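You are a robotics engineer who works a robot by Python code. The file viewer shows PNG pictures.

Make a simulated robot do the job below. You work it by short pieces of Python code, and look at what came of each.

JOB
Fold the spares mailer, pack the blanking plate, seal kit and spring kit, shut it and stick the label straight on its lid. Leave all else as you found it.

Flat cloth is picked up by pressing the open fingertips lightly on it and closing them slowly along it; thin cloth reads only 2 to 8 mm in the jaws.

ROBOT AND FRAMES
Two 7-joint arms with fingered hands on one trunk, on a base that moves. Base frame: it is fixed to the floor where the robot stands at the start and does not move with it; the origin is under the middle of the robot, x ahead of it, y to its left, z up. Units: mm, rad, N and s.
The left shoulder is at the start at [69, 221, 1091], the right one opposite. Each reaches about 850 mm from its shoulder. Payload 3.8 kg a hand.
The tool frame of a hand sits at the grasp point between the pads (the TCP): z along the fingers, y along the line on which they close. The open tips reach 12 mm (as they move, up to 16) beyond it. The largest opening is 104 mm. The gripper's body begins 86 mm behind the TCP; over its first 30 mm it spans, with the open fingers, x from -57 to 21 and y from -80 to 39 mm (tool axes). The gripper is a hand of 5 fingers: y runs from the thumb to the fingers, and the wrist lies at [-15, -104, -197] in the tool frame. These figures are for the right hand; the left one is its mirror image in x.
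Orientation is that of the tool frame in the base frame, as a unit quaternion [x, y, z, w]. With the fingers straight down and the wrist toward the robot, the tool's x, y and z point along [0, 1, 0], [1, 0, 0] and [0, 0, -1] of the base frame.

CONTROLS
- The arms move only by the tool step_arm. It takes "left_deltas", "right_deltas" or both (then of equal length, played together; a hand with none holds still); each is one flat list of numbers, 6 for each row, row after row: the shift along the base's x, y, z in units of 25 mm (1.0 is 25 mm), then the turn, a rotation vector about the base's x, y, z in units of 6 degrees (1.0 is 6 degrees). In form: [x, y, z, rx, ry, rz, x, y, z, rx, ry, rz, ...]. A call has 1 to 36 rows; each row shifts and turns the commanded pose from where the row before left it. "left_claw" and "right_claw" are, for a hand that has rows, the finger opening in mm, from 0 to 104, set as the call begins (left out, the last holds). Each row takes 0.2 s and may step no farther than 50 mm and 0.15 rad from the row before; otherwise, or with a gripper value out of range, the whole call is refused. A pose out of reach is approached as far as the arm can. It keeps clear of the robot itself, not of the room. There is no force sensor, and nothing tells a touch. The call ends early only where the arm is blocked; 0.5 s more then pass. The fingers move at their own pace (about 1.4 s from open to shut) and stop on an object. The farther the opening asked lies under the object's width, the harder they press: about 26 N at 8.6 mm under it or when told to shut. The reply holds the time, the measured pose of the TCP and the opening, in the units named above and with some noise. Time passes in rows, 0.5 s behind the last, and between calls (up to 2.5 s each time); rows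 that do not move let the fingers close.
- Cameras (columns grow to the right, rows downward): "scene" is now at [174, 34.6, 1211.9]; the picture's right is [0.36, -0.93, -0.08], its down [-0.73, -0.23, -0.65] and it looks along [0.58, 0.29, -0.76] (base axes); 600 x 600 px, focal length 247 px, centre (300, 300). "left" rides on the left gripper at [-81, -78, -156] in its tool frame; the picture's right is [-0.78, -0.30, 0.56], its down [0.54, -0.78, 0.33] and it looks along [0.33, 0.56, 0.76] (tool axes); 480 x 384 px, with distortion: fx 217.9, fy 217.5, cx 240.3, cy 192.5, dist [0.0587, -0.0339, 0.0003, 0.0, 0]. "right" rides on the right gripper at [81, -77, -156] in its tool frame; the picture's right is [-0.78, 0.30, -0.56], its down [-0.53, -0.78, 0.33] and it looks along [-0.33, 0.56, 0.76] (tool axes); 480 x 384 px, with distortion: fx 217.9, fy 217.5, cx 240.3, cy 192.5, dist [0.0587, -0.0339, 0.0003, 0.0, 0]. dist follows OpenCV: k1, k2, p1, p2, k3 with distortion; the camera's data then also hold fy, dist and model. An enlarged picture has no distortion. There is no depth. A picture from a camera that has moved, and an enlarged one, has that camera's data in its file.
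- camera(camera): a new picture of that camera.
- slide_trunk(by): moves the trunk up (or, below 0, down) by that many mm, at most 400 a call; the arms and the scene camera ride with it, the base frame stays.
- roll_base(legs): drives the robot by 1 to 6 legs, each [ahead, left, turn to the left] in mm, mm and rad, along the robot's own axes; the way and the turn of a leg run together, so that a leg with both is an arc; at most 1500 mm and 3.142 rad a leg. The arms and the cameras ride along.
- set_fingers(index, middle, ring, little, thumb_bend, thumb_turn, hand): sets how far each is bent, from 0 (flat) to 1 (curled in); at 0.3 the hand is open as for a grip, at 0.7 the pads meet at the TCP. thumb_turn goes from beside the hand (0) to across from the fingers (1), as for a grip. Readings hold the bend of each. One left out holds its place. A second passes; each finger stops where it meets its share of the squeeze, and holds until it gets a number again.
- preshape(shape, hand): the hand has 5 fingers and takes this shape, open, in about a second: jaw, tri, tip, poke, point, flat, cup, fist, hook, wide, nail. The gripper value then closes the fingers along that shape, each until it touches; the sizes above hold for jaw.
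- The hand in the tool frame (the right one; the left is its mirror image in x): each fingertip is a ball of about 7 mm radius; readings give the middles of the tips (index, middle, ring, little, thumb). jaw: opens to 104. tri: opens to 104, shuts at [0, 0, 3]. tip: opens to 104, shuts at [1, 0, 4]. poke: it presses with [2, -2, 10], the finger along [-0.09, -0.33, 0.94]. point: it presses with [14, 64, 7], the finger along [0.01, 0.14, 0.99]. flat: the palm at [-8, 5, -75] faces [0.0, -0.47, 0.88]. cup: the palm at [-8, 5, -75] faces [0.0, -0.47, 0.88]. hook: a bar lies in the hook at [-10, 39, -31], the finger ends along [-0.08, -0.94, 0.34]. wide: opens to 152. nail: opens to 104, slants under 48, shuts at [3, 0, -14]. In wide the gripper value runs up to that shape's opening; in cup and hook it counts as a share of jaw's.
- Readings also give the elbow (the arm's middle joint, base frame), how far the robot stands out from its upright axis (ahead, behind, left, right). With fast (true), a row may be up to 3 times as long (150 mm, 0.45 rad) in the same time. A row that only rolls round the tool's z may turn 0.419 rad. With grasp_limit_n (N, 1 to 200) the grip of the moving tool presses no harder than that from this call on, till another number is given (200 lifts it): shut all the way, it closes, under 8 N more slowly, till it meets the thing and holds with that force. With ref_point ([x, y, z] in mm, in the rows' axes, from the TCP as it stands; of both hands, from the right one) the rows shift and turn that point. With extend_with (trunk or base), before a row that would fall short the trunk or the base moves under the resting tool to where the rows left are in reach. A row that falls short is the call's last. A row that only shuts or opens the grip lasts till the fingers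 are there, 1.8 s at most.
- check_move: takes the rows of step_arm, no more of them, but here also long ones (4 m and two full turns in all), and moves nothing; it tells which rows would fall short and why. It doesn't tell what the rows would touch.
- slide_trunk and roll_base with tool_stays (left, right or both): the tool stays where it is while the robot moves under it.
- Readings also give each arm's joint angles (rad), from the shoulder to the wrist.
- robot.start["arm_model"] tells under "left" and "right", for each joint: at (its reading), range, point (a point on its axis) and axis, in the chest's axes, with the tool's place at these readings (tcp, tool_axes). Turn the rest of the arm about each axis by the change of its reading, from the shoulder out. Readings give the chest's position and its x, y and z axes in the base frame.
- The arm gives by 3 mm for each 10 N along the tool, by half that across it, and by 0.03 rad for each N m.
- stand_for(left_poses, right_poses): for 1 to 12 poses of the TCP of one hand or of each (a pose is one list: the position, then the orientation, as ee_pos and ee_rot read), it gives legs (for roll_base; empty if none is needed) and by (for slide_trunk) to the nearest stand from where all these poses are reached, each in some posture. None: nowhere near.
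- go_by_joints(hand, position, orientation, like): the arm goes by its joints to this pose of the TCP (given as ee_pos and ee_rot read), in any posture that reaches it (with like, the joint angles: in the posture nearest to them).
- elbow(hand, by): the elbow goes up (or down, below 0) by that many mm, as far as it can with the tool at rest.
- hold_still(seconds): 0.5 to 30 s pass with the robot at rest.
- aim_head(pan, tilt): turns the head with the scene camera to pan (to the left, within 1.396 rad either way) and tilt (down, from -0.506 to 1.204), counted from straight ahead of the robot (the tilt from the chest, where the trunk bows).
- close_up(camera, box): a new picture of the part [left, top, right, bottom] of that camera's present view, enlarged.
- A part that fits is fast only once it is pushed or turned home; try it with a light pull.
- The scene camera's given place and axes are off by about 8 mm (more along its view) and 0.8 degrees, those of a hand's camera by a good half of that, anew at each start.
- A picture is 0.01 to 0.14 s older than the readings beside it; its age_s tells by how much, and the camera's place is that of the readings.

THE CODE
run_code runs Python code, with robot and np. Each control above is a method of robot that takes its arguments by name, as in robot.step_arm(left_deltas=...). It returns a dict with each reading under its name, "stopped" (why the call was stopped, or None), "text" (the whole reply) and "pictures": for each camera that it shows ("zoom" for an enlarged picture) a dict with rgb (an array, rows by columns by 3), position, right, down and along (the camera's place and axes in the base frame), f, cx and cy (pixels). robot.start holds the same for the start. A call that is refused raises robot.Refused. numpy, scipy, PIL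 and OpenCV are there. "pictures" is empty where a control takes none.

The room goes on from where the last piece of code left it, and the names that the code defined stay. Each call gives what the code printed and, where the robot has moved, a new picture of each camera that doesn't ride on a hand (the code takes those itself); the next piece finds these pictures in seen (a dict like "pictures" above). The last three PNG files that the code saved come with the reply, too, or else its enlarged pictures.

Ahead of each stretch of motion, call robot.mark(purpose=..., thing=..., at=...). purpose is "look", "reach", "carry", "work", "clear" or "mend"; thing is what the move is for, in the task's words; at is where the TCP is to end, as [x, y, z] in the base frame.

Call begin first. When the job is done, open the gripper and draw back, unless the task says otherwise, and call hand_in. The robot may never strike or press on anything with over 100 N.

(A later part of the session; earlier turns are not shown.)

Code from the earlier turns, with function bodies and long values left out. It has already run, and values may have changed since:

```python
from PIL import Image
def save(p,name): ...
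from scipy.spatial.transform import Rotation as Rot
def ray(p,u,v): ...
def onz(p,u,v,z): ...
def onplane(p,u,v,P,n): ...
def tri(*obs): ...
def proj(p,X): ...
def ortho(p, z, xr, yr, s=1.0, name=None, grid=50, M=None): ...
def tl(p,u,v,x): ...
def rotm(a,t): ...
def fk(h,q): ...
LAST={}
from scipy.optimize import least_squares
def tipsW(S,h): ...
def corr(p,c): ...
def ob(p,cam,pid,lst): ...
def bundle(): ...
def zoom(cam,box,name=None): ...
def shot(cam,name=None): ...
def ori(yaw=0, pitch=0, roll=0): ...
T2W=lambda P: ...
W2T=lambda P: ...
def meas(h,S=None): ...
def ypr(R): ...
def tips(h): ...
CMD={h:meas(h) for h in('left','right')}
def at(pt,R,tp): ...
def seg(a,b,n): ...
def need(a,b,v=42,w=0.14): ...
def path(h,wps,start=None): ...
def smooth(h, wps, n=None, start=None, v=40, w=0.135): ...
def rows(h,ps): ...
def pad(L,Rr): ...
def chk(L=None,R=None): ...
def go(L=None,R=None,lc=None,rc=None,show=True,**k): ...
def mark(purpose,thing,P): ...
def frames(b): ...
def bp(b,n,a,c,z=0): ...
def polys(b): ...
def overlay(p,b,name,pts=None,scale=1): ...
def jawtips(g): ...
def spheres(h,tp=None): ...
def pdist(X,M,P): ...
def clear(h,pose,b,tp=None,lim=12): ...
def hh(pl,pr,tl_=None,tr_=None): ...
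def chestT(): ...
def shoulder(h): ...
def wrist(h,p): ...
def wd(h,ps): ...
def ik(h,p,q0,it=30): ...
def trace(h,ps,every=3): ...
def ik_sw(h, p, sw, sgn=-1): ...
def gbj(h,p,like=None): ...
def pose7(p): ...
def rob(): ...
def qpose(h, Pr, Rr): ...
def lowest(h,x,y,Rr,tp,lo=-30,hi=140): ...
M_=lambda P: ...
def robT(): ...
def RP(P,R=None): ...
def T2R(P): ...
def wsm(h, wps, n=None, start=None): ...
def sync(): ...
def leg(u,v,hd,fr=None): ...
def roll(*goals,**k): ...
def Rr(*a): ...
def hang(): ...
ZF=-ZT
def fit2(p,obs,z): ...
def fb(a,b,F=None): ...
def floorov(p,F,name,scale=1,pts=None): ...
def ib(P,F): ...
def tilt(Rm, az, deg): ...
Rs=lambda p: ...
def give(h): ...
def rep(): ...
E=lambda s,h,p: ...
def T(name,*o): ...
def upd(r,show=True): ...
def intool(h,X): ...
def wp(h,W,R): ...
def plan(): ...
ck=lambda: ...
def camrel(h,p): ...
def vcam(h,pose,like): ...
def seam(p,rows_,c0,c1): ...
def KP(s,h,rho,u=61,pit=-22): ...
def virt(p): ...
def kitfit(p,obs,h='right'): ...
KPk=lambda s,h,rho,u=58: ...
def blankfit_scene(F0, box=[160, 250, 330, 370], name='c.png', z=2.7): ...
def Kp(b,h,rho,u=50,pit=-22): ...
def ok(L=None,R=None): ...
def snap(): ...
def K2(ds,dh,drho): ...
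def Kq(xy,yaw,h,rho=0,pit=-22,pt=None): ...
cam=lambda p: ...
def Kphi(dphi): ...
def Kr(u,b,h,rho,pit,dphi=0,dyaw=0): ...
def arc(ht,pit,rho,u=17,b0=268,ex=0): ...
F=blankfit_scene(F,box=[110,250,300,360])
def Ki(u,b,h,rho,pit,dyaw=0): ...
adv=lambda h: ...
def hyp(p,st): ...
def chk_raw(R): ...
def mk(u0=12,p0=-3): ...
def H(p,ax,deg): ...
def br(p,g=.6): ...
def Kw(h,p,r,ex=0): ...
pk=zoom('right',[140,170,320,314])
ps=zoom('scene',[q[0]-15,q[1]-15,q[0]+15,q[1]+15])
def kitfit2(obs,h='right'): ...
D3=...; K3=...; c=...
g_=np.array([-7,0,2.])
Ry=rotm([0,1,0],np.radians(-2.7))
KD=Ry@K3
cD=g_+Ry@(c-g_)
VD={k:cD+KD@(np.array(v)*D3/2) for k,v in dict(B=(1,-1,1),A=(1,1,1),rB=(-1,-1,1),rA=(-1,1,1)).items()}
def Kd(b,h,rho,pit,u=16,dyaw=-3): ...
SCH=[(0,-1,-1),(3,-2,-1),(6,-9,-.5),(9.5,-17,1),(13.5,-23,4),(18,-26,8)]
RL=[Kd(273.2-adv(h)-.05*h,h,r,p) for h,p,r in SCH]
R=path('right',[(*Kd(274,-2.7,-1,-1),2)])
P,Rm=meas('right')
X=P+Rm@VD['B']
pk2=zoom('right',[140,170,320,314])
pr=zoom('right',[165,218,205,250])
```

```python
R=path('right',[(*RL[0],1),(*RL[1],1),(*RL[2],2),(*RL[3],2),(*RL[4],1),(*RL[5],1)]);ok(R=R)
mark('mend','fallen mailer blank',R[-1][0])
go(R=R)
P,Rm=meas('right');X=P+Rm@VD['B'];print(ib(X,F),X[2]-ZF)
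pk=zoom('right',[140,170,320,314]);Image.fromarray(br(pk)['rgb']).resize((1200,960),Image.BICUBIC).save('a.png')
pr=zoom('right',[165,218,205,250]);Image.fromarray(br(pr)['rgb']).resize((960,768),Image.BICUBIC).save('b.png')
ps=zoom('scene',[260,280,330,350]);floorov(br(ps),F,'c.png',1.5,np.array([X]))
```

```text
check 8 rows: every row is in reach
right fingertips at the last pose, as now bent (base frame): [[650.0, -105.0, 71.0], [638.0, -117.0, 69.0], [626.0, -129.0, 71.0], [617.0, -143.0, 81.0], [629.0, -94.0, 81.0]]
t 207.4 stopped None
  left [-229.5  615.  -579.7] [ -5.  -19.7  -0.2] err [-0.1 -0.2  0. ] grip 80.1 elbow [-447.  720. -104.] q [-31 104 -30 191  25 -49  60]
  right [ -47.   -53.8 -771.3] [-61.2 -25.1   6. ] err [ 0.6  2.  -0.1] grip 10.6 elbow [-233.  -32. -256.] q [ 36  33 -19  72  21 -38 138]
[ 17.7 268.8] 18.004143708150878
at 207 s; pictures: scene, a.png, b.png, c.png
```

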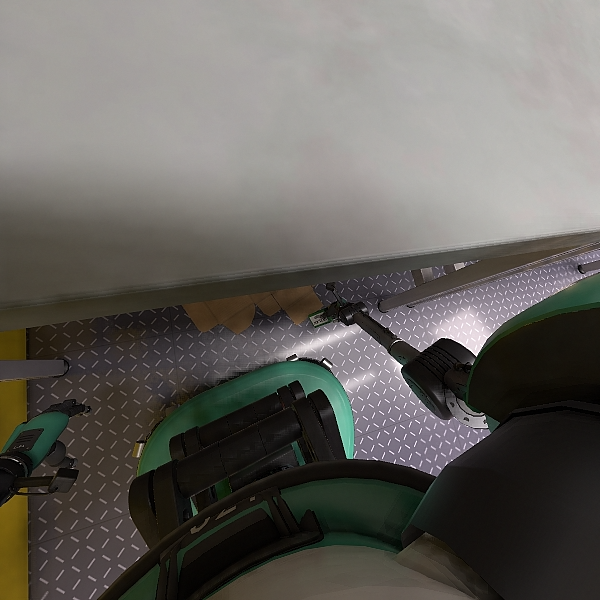

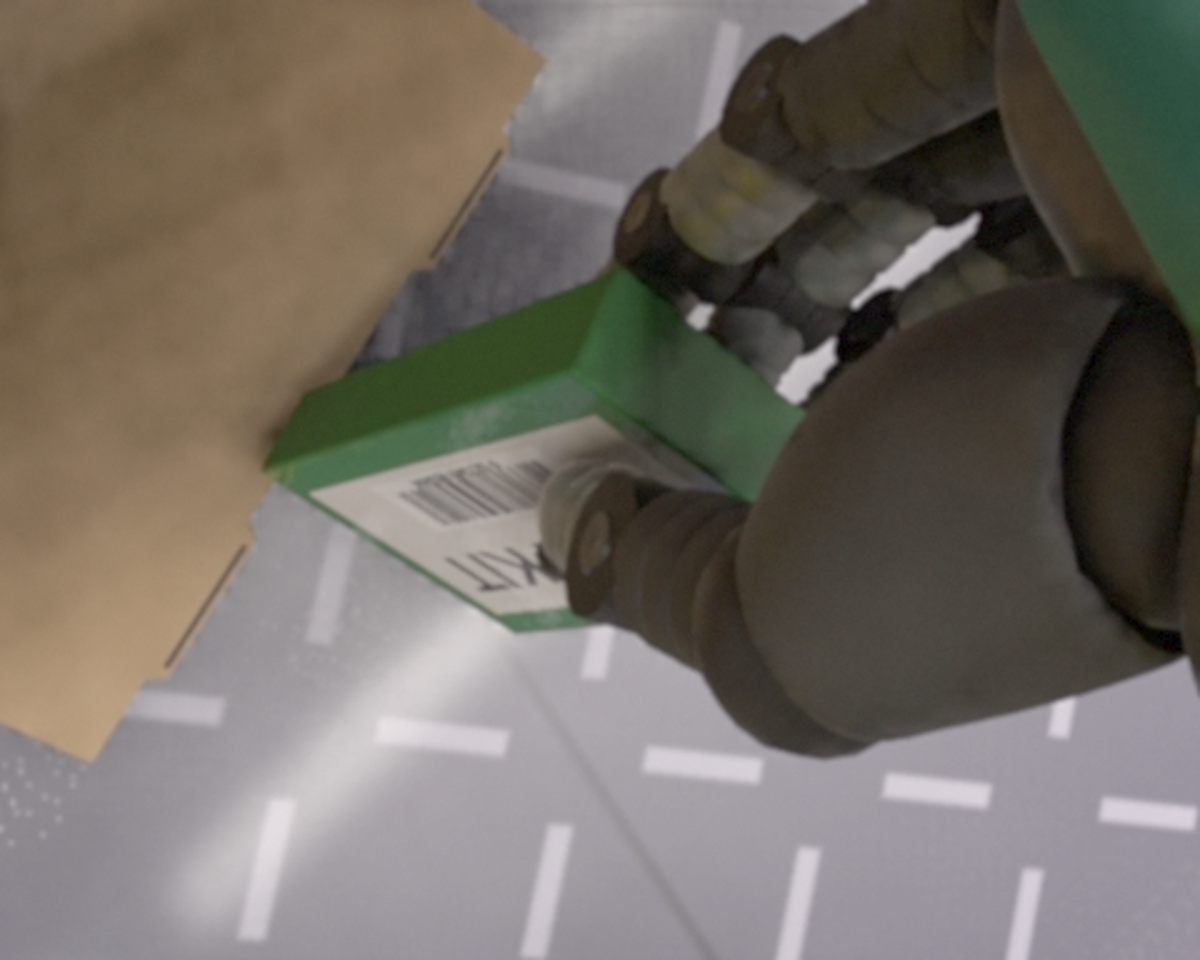

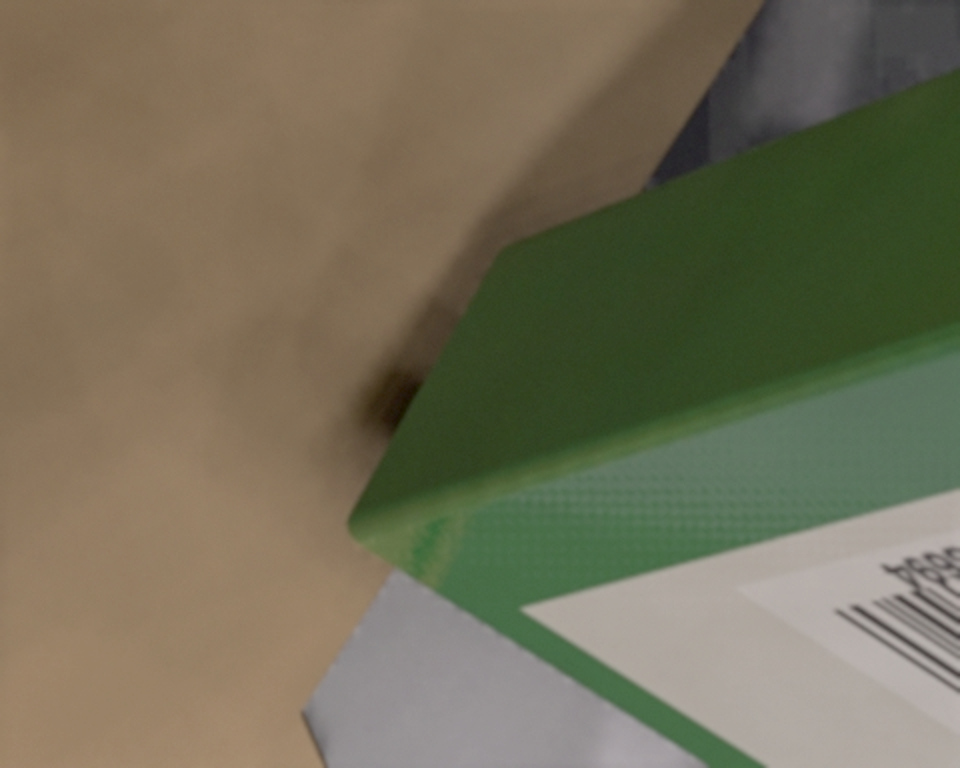

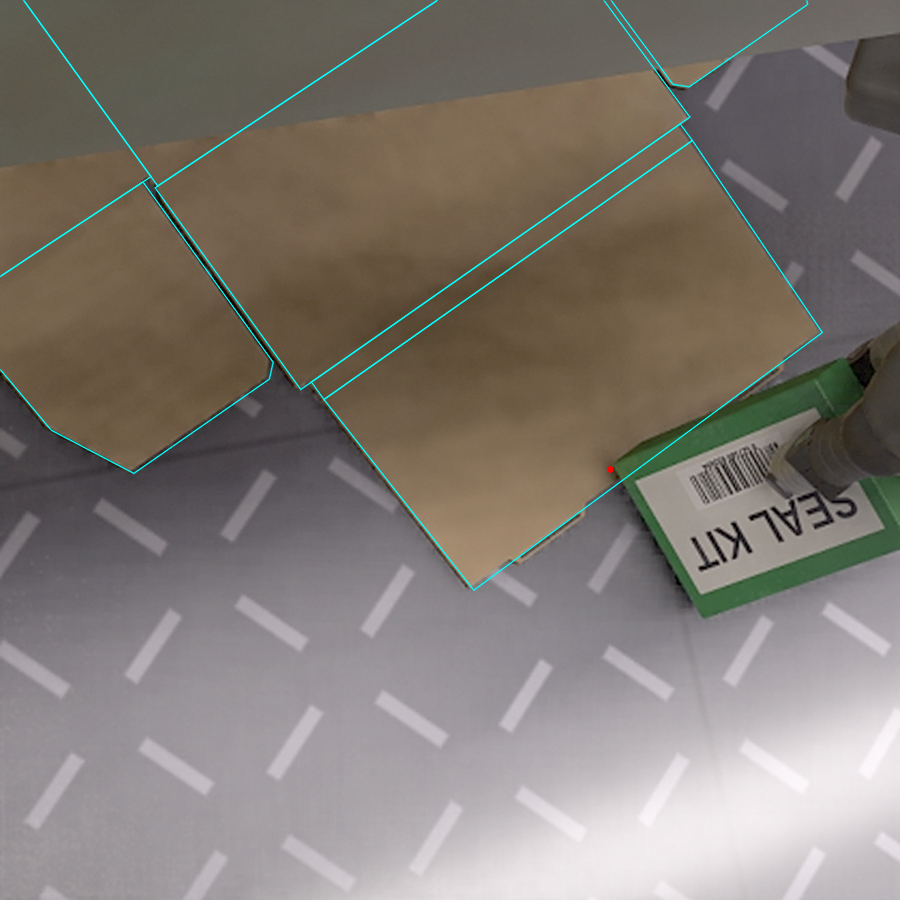

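```python
c,K3,D3=kitfit2([(pk,(1,-1,1),262/2.5,470/2.5,1),(pk,(1,-1,-1),573/2.5,373/2.5,1),(pk,(1,1,-1),620/2.5,266/2.5,1),(pk,(1,1,1),305/2.5,391/2.5,1),(pk,(-1,-1,1),513/2.5,632/2.5,1),(ps,(1,-1,1),613/1.5,467/1.5,1),(ps,(-1,-1,1),704/1.5,618/1.5,1),(ps,(1,-1,-1),846/1.5,371/1.5,.5)])
def setD(deg):
    global KD,cD,VD
    Ry=rotm([0,1,0],np.radians(-deg));KD=Ry@K3;cD=g_+Ry@(c-g_)
    VD={k:cD+KD@(np.array(v)*D3/2) for k,v in dict(B=(1,-1,1),A=(1,1,1),rB=(-1,-1,1),rA=(-1,1,1)).items()}
def KA(b,h,rho,deg,u=36,pit=-22,dyaw=2):
    setD(deg);Rk_=tilt(ori(F[2]-180+dyaw,pit),F[2]-90,rho);return at([*fb(u,b,F),ZF+h],Rk_@KD.T,VD['A'])
R=path('right',[(*KA(281,8,0,0),3),(*KA(280,0,-1,0),2),(*KA(277,-1,-1,0),2),(*KA(275.7,-2,-1.5,3.5),3)]);print(wd('right',R));ok(R=R)
mark('mend','fallen mailer blank',R[-1][0])
go(R=R)
P,Rm=meas('right');X=P+Rm@VD['A'];print(ib(X,F),X[2]-ZF)
LOG=[]
def snap(tag='a'):
    d=dict(k=zoom('right',[140,170,320,314]),z=zoom('right',[165,210,215,250]),e=zoom('right',[100,120,300,280]),s=zoom('scene',[260,280,330,350]),m=meas('right'),c=CMD['right'],t=LAST['t']);LOG.append(d)
    Image.fromarray(br(d['k'])['rgb']).resize((1200,960),Image.BICUBIC).save('a.png');Image.fromarray(br(d['z'])['rgb']).resize((960,768),Image.BICUBIC).save('b.png');floorov(br(d['s']),F,'c.png',1.5);return d
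d=snap()
```

```text
kit [-5.2  0.  30. ] [-0.8  3.5  3.9] [53.4 15.1 93.5] [-1.1  0.7  0.7 -1.1  1.2 -0.2 -0.2  0.9 -1.  -0.3  2.4 -0.4  0.9 -0.2 -7.3  2.   0.   1.4  0.1  2. ]
[597. 593. 590. 594. 598. 599. 599. 599. 599. 599.]
check 10 rows: every row is in reach
right fingertips at the last pose, as now bent (base frame): [[630.0, -71.0, 64.0], [617.0, -84.0, 64.0], [607.0, -98.0, 68.0], [600.0, -111.0, 80.0], [608.0, -62.0, 75.0]]
t 209.8 stopped None
  left [-229.5  615.  -579.7] [ -5.  -19.7  -0.2] err [-0.1 -0.2  0. ] grip 80.1 elbow [-447.  720. -104.] q [-31 104 -30 191  25 -49  60]
  right [ -55.8  -17.  -776.1] [-59.9 -23.   -0.3] err [0.5 1.4 0.9] grip 10.8 elbow [-234.   -8. -265.] q [ 37  24 -17  75  -8 -52 151]
[ 36.8 274.8] -1.1950010537470916
at 210 s; pictures: scene, a.png, b.png, c.png
```

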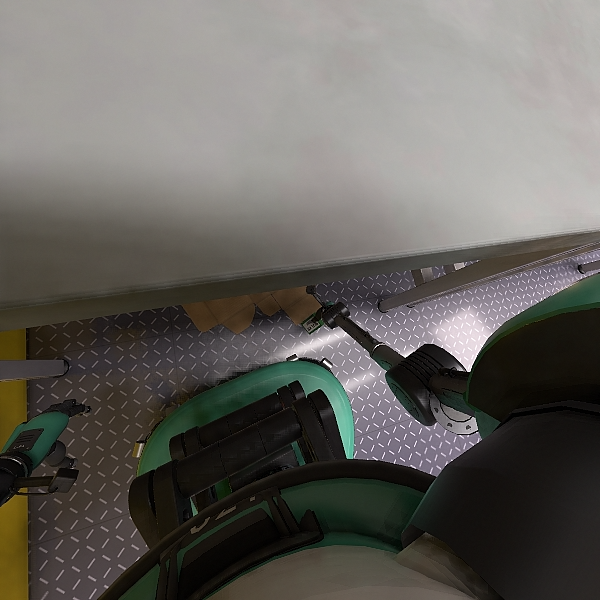

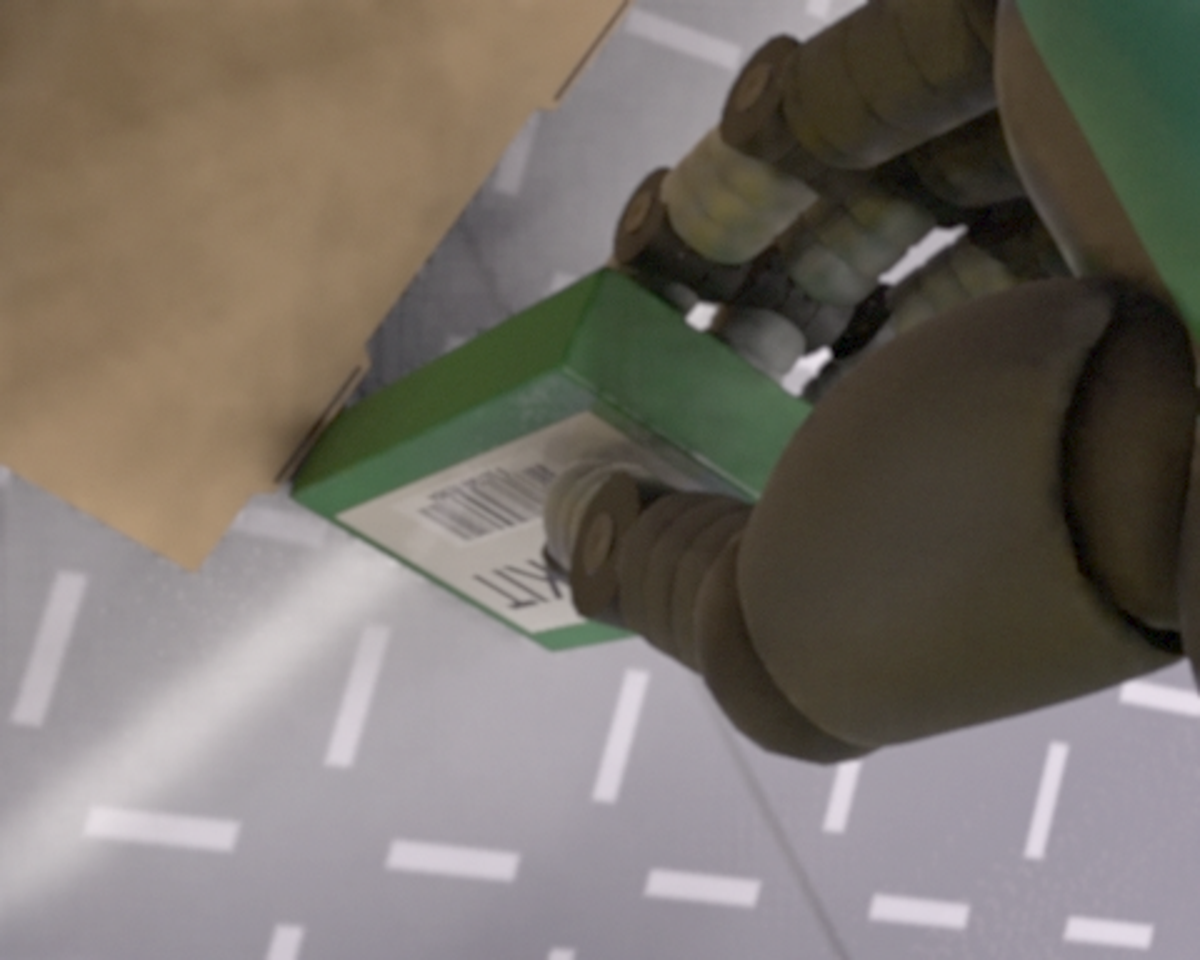

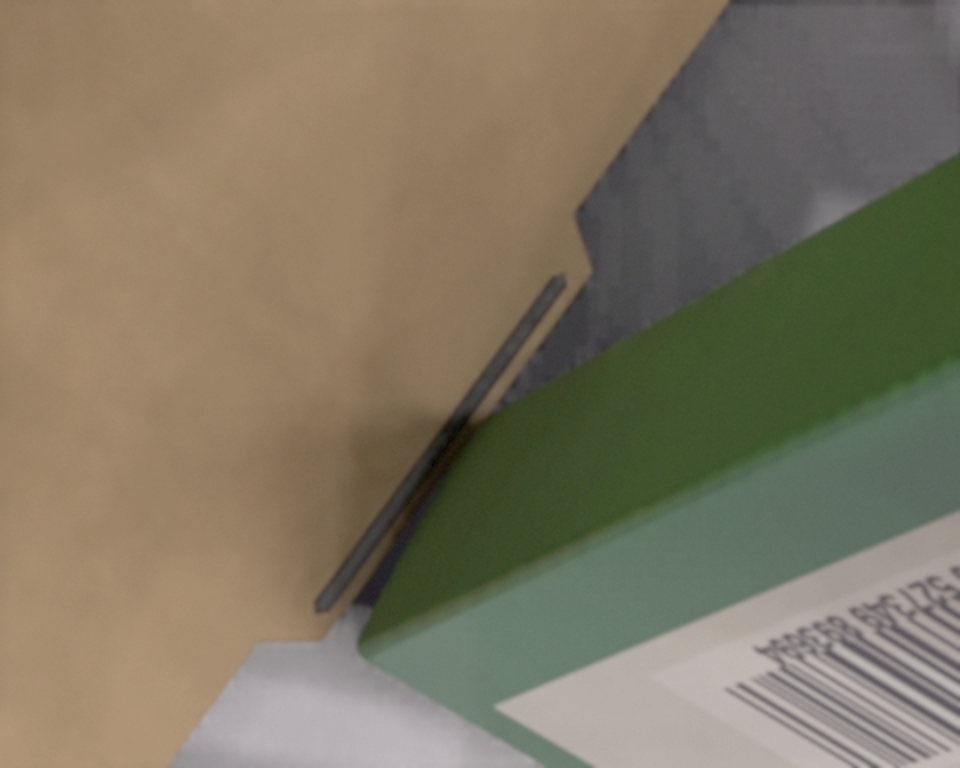

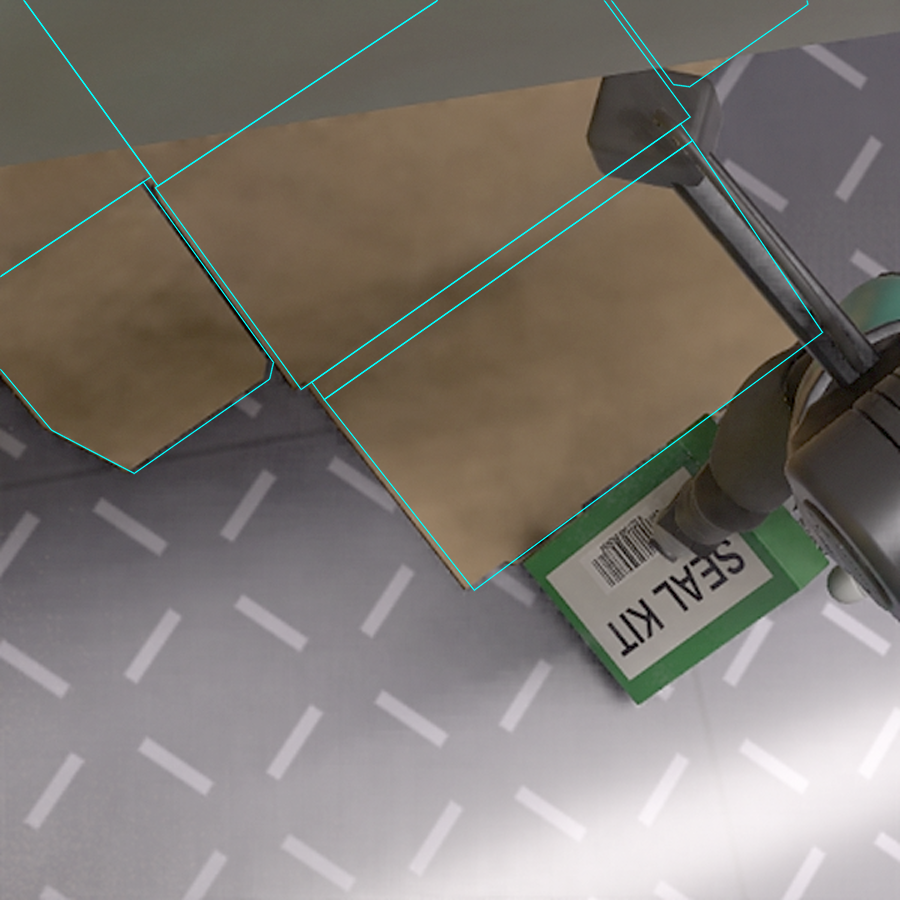

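```python
def LP(h,over,rho=-1): return KA(277.3-adv(max(h,0)),h-1.2,rho,4.8+.75*over)
R=path('right',[(*LP(1,.7,-2),1),(*LP(7,2,-1.5),2)]);ok(R=R);go(R=R)
P,Rm=meas('right');X=P+Rm@VD['A'];print(ib(X,F),X[2]-ZF);d=snap()
```

```text
check 3 rows: every row is in reach
right fingertips at the last pose, as now bent (base frame): [[629.0, -72.0, 73.0], [617.0, -86.0, 73.0], [607.0, -98.0, 75.0], [598.0, -112.0, 86.0], [607.0, -63.0, 83.0]]
t 210.7 stopped None
  left [-229.5  615.  -579.7] [ -5.  -19.7  -0.2] err [-0.1 -0.2  0. ] grip 80.1 elbow [-447.  720. -104.] q [-31 104 -30 191  25 -49  60]
  right [ -56.6  -18.3 -769.3] [-59.7 -22.9   2.7] err [ 0.9  0.9 -0.4] grip 10.8 elbow [-251.  -16. -260.] q [ 30  25 -15  84  -7 -50 152]
[ 36.2 275.9] 5.329665490201933
at 211 s; pictures: scene, a.png, b.png, c.png
```

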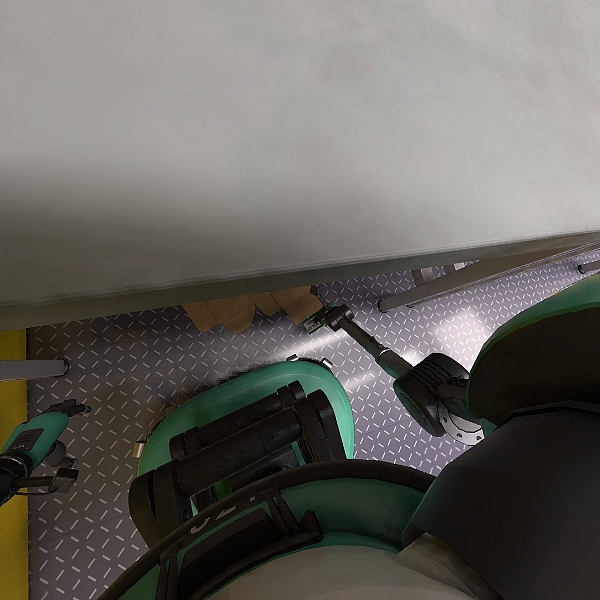

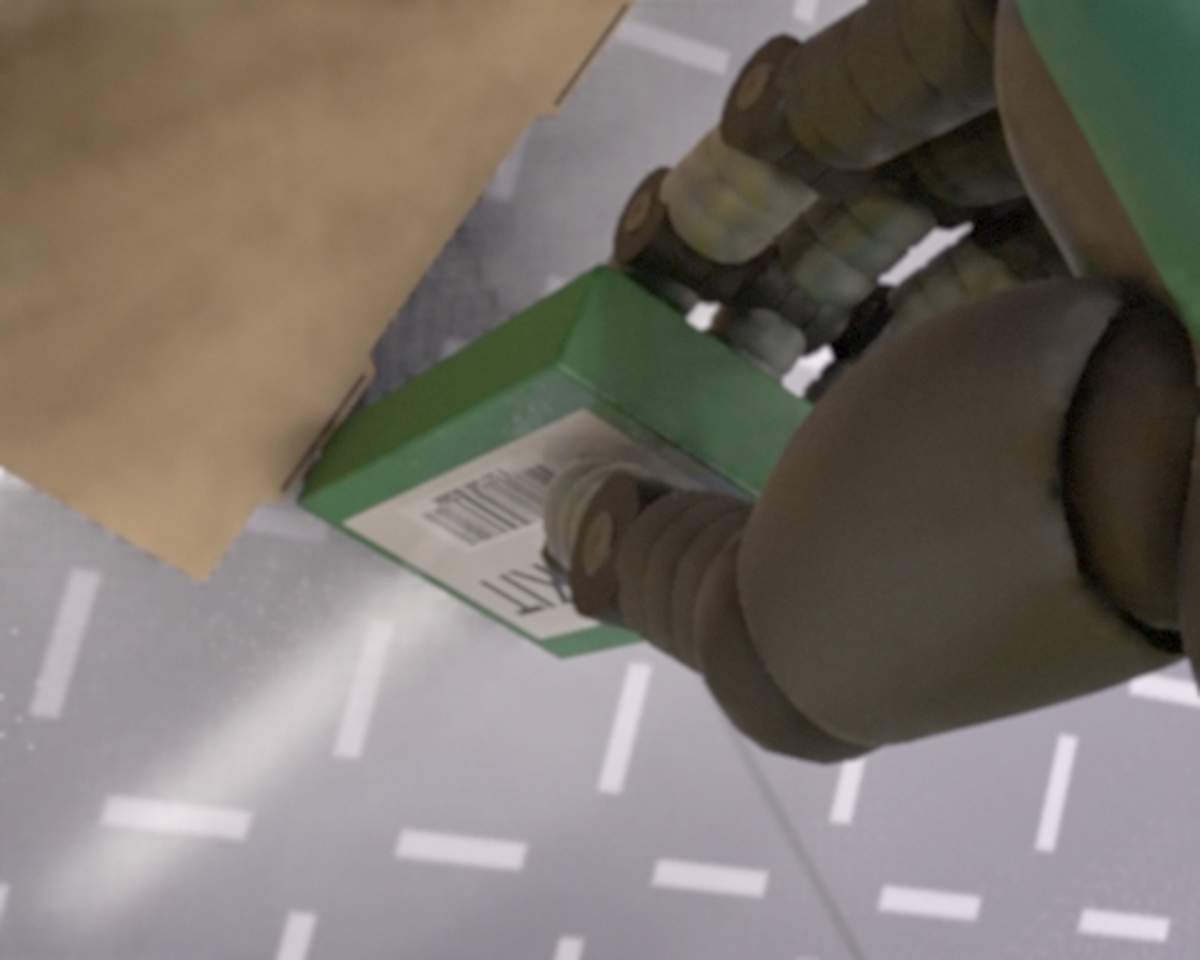

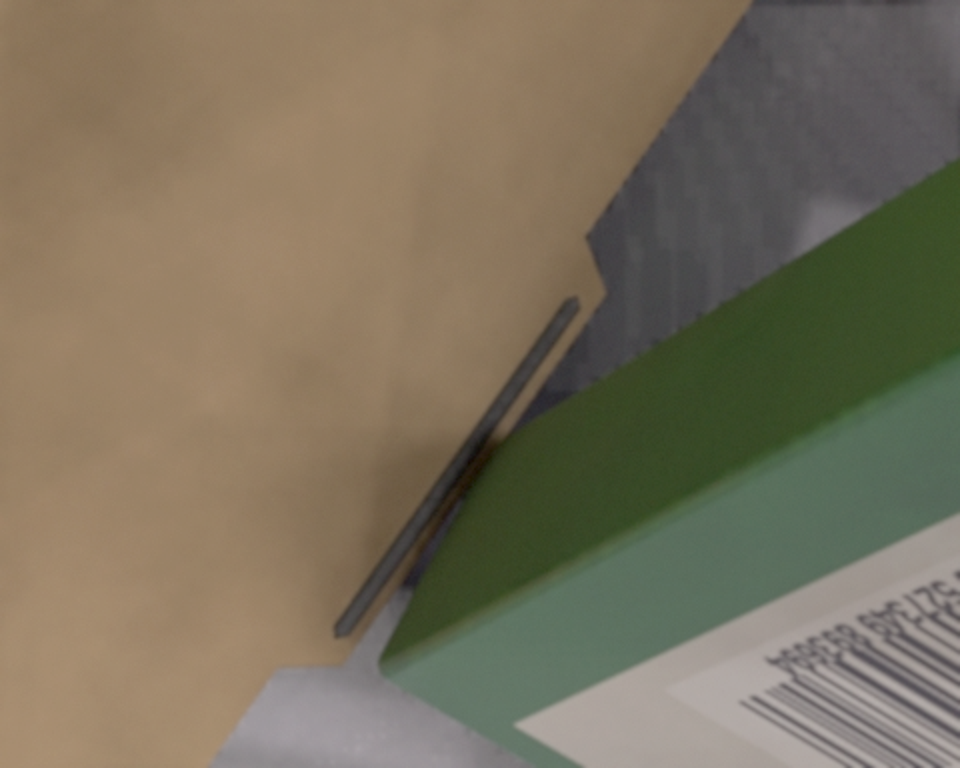

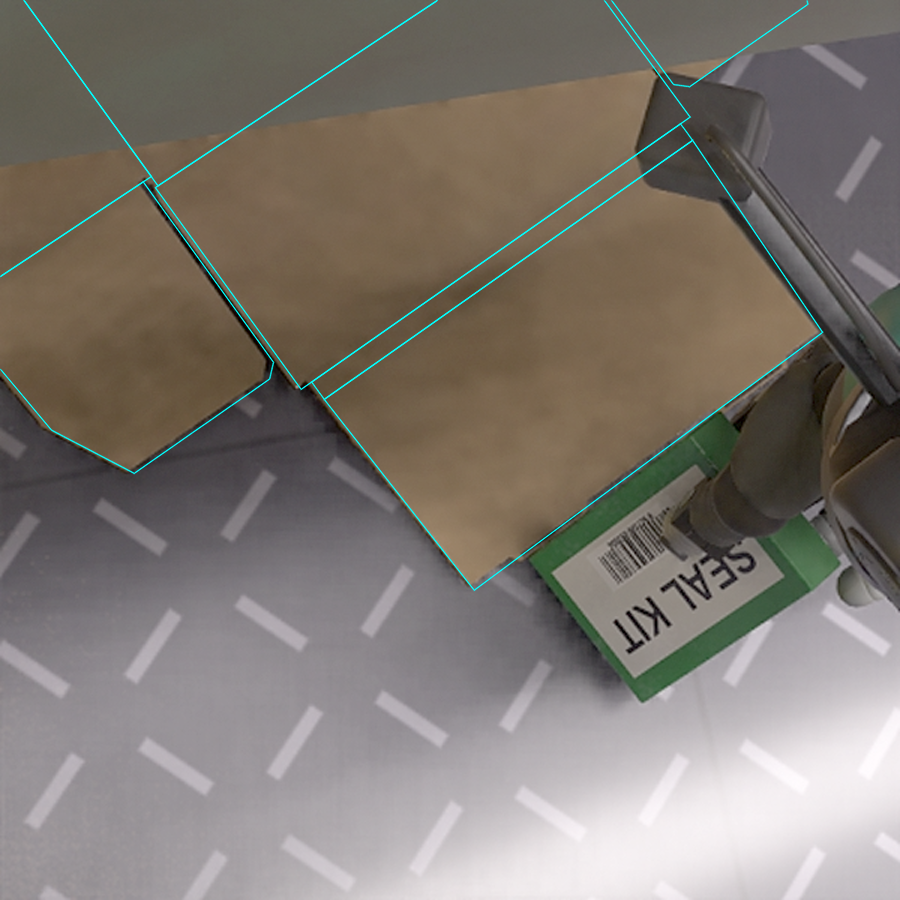

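```python
R=path('right',[(*LP(15,4,0),3)]);ok(R=R);go(R=R)
P,Rm=meas('right');X=P+Rm@VD['A'];print(ib(X,F),X[2]-ZF);d=snap()
```

```text
check 3 rows: every row is in reach
right fingertips at the last pose, as now bent (base frame): [[628.0, -73.0, 81.0], [617.0, -86.0, 80.0], [606.0, -98.0, 82.0], [597.0, -113.0, 92.0], [607.0, -63.0, 91.0]]
t 211.8 stopped None
  left [-229.5  615.  -579.7] [ -5.  -19.7  -0.2] err [-0.1 -0.2  0. ] grip 80.1 elbow [-447.  720. -104.] q [-31 104 -30 191  25 -49  60]
  right [ -57.8  -18.7 -761.6] [-58.9 -22.6   5.9] err [ 0.4  0.9 -0.4] grip 10.8 elbow [-268.  -22. -260.] q [ 25  26 -13  92  -7 -48 154]
[ 36.3 275. ] 13.339610357478819
at 212 s; pictures: scene, a.png, b.png, c.png
```

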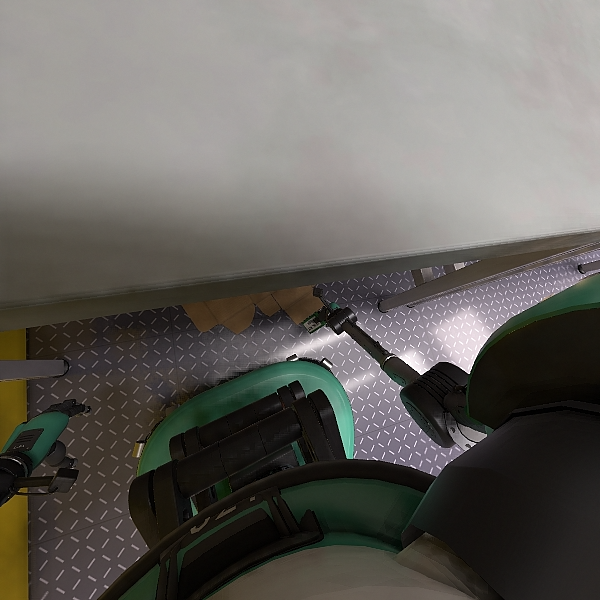

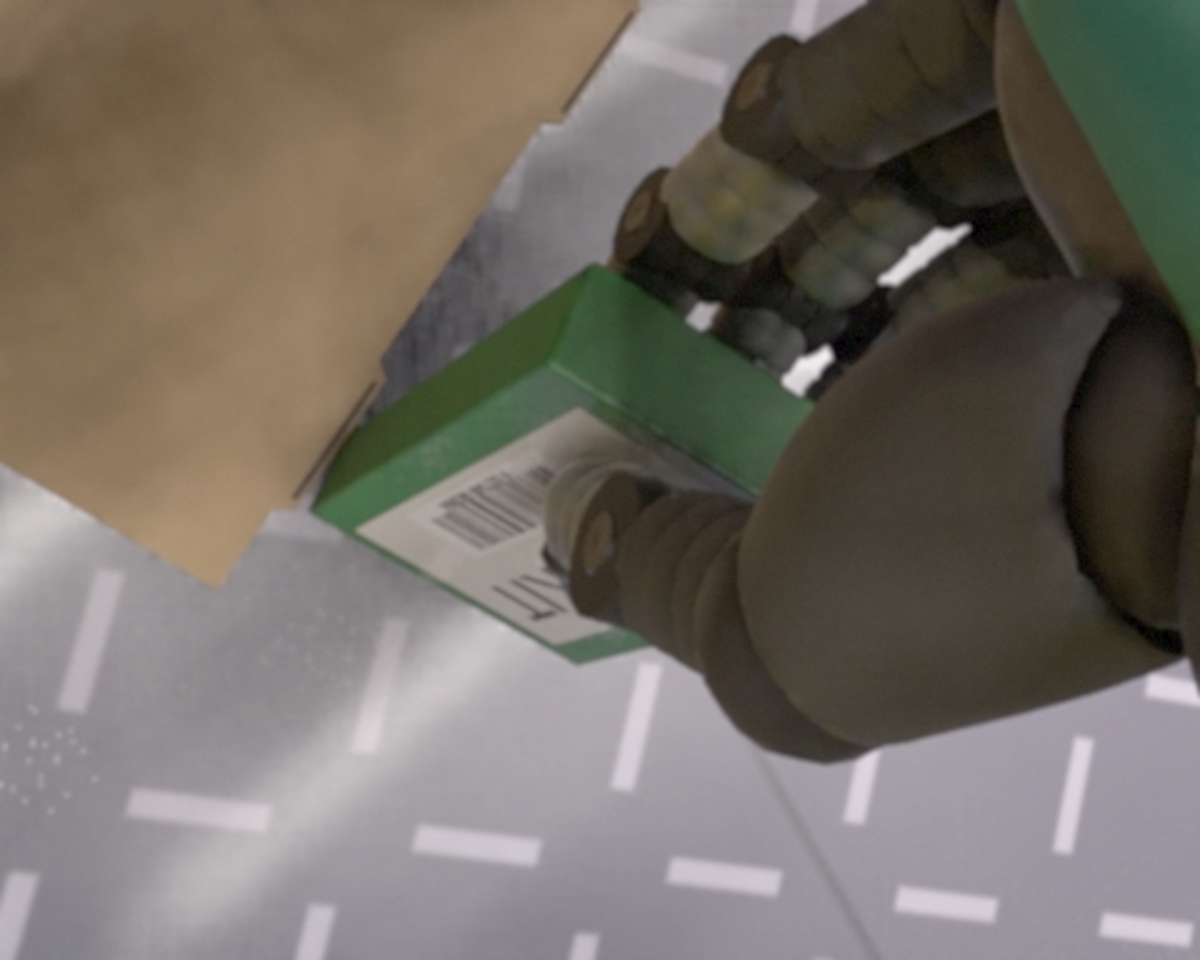

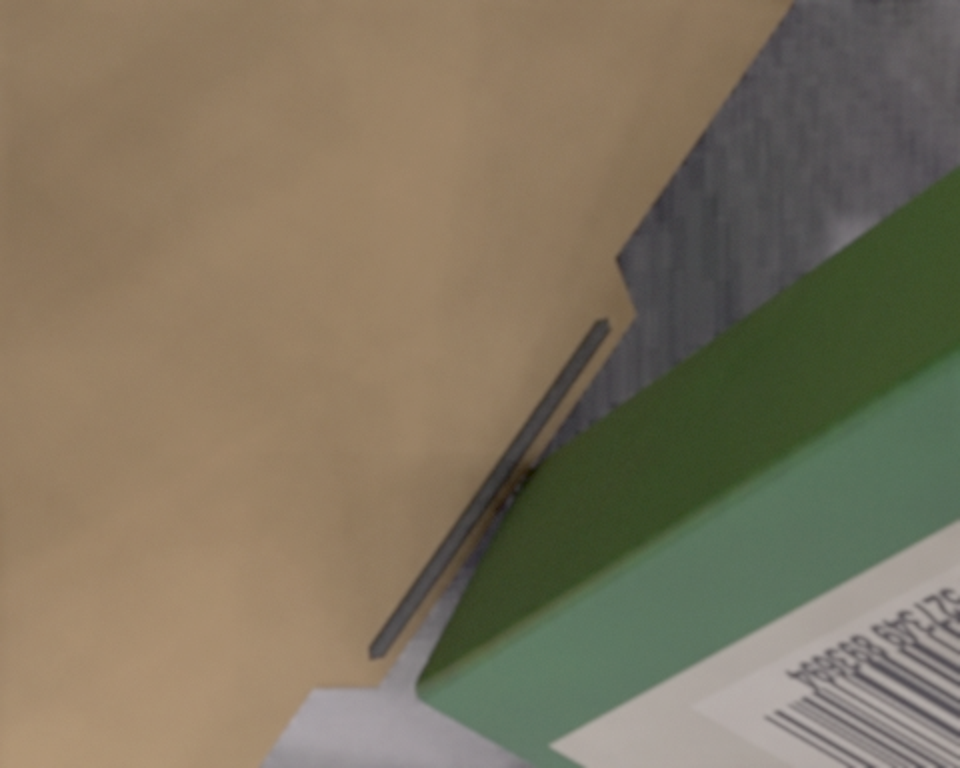

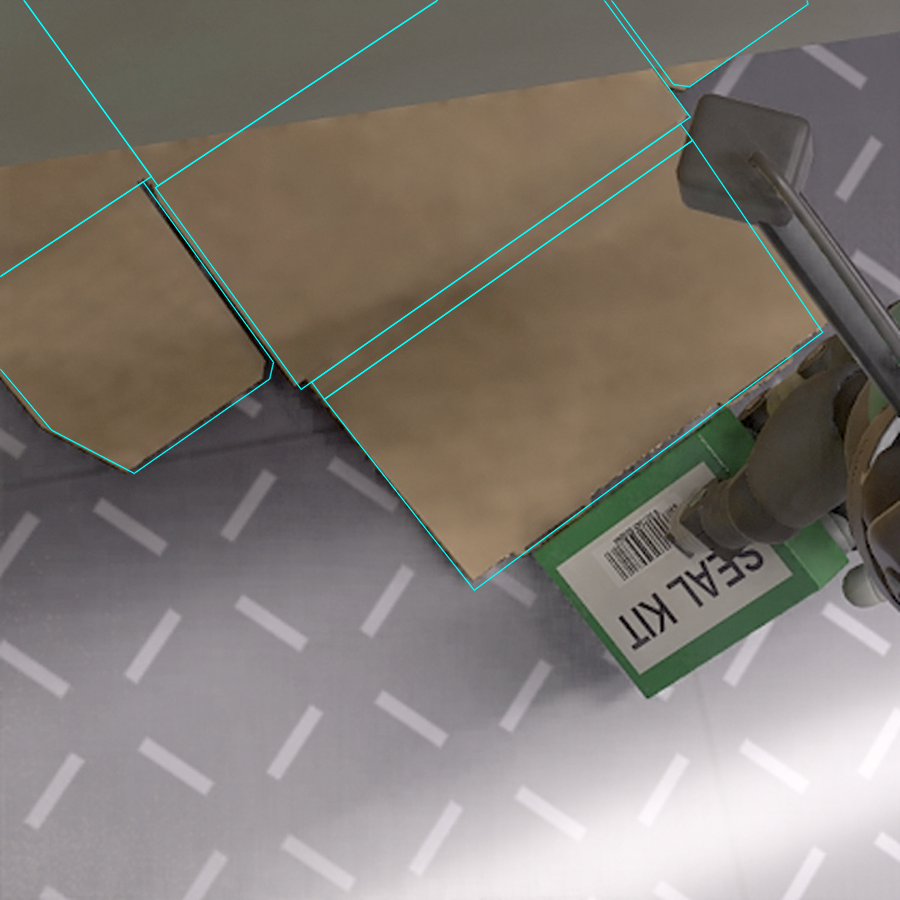

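```python
R=path('right',[(*LP(26,6,0),4)]);ok(R=R);go(R=R)
P,Rm=meas('right');X=P+Rm@VD['A'];print(ib(X,F),X[2]-ZF);d=snap()
```

```text
check 4 rows: every row is in reach
right fingertips at the last pose, as now bent (base frame): [[630.0, -71.0, 92.0], [619.0, -84.0, 91.0], [608.0, -96.0, 92.0], [598.0, -111.0, 102.0], [609.0, -61.0, 102.0]]
t 212.8 stopped None
  left [-229.5  614.9 -579.7] [ -5.  -19.7  -0.2] err [-0.1 -0.3  0. ] grip 80.1 elbow [-447.  720. -104.] q [-31 104 -30 191  25 -49  60]
  right [ -55.7  -17.8 -751. ] [-59.4 -22.8   7. ] err [-0.   0.7 -0.9] grip 10.3 elbow [-279.  -28. -255.] q [ 20  27 -12 101  -5 -50 154]
[ 36.3 273. ] 23.684969257786292
at 213 s; pictures: scene, a.png, b.png, c.png
```

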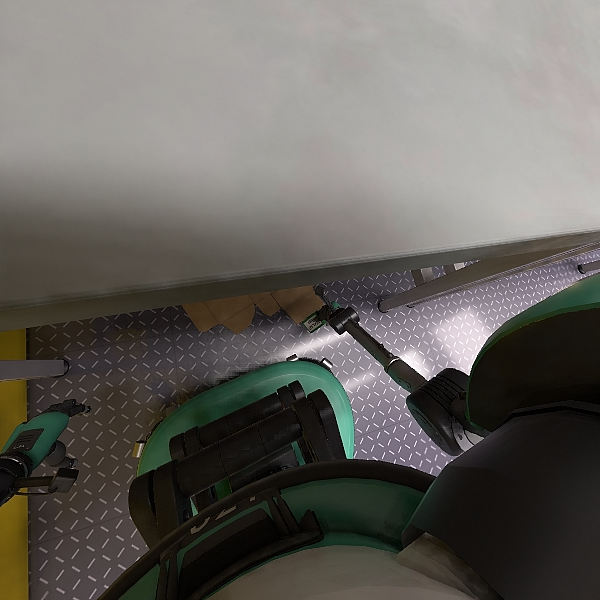

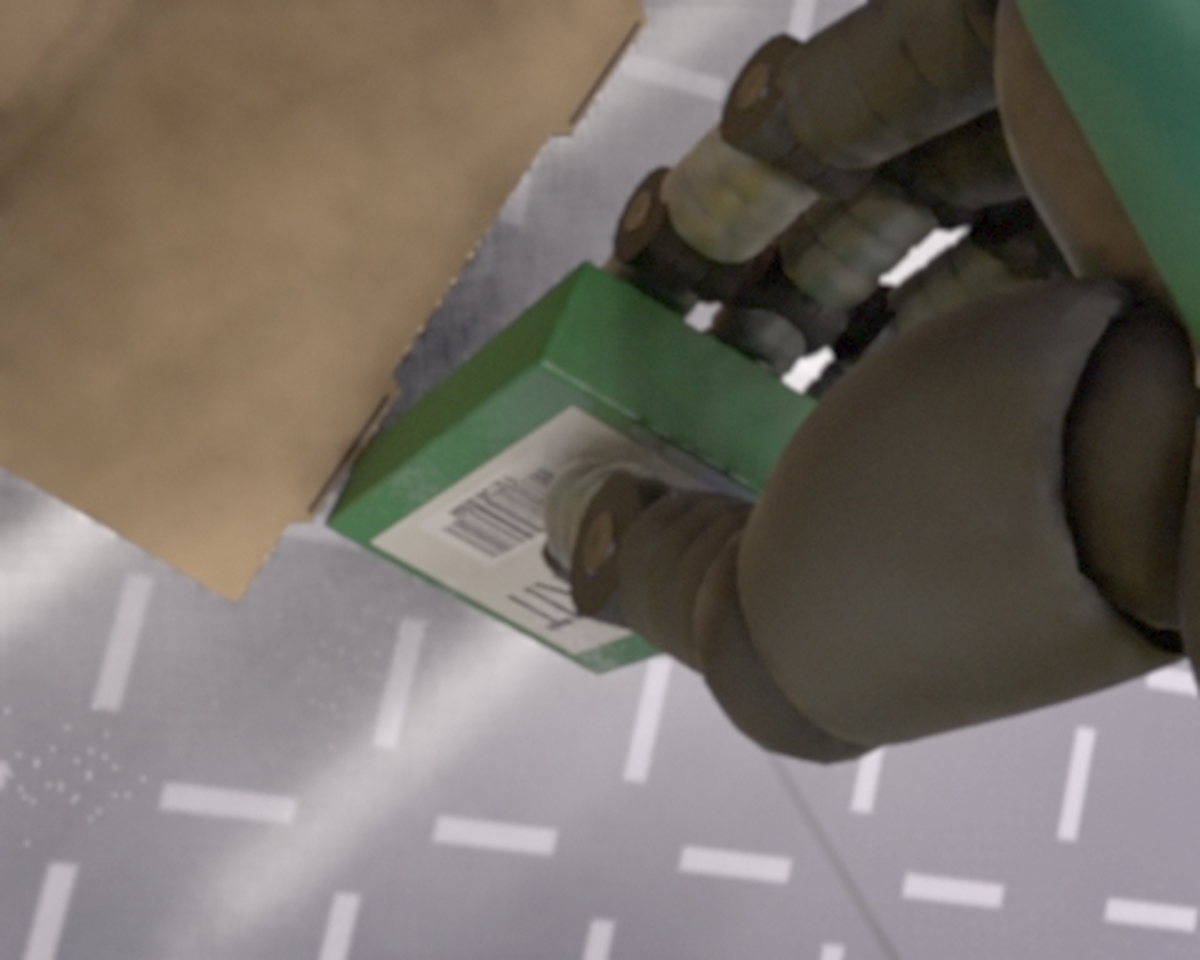

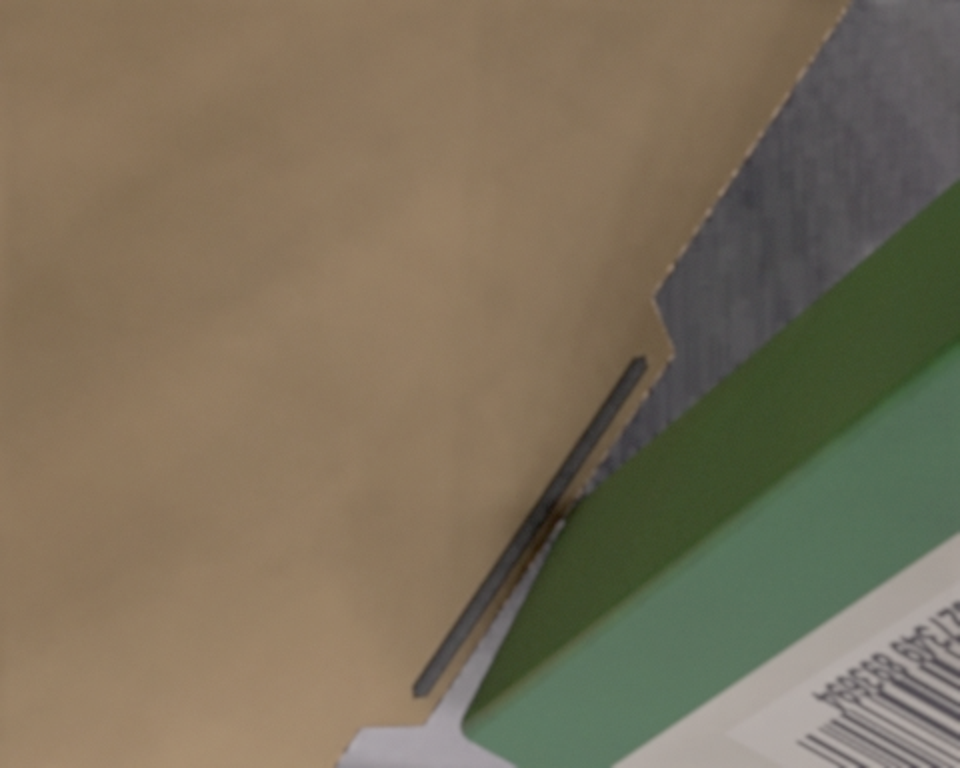

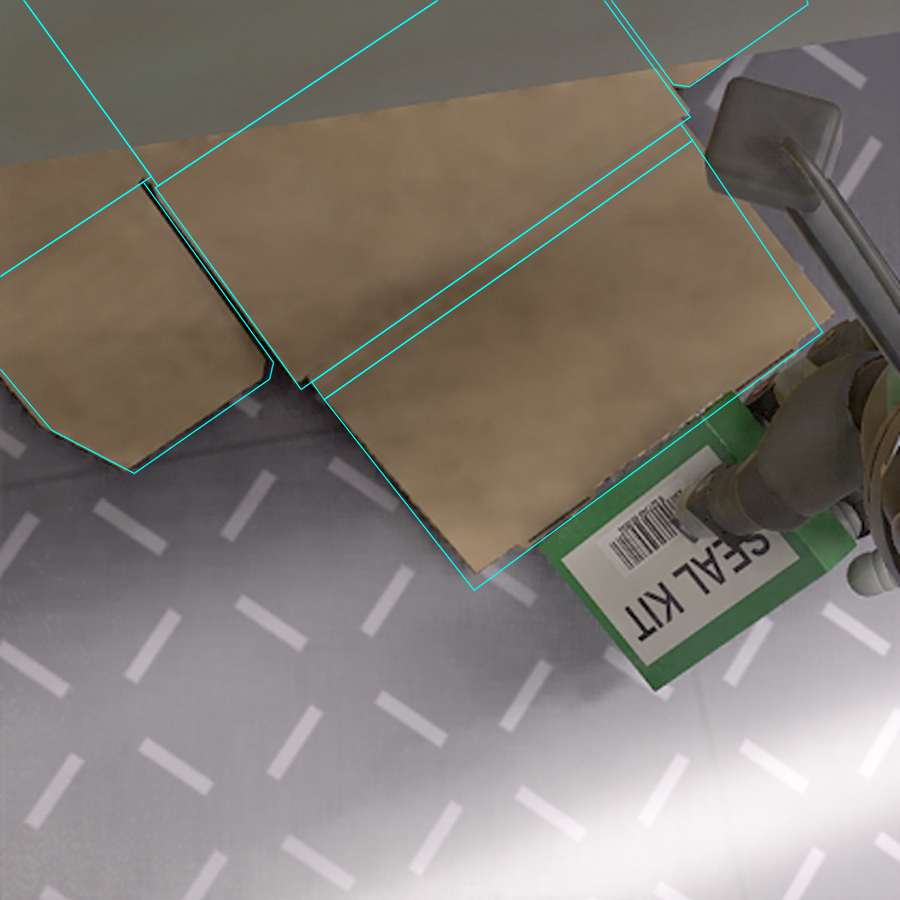

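```python
R=path('right',[(*LP(39,7.5,1),5)]);ok(R=R);go(R=R)
P,Rm=meas('right');X=P+Rm@VD['A'];print(ib(X,F),X[2]-ZF);d=snap()
```

```text
check 5 rows: every row is in reach
right fingertips at the last pose, as now bent (base frame): [[634.0, -68.0, 105.0], [622.0, -81.0, 102.0], [611.0, -93.0, 104.0], [601.0, -108.0, 113.0], [612.0, -58.0, 115.0]]
t 214.3 stopped None
  left [-229.5  614.9 -579.7] [ -5.  -19.7  -0.2] err [-0.1 -0.3  0. ] grip 80.1 elbow [-447.  720. -104.] q [-31 104 -30 190  25 -49  60]
  right [ -50.6  -15.7 -737.2] [-58.4 -22.5   9.6] err [1.  0.9 0.1] grip 10.3 elbow [-290.  -39. -249.] q [ 15  30 -14 109  -4 -50 158]
[ 36.1 265.8] 37.79509553626201
at 214 s; pictures: scene, a.png, b.png, c.png
```

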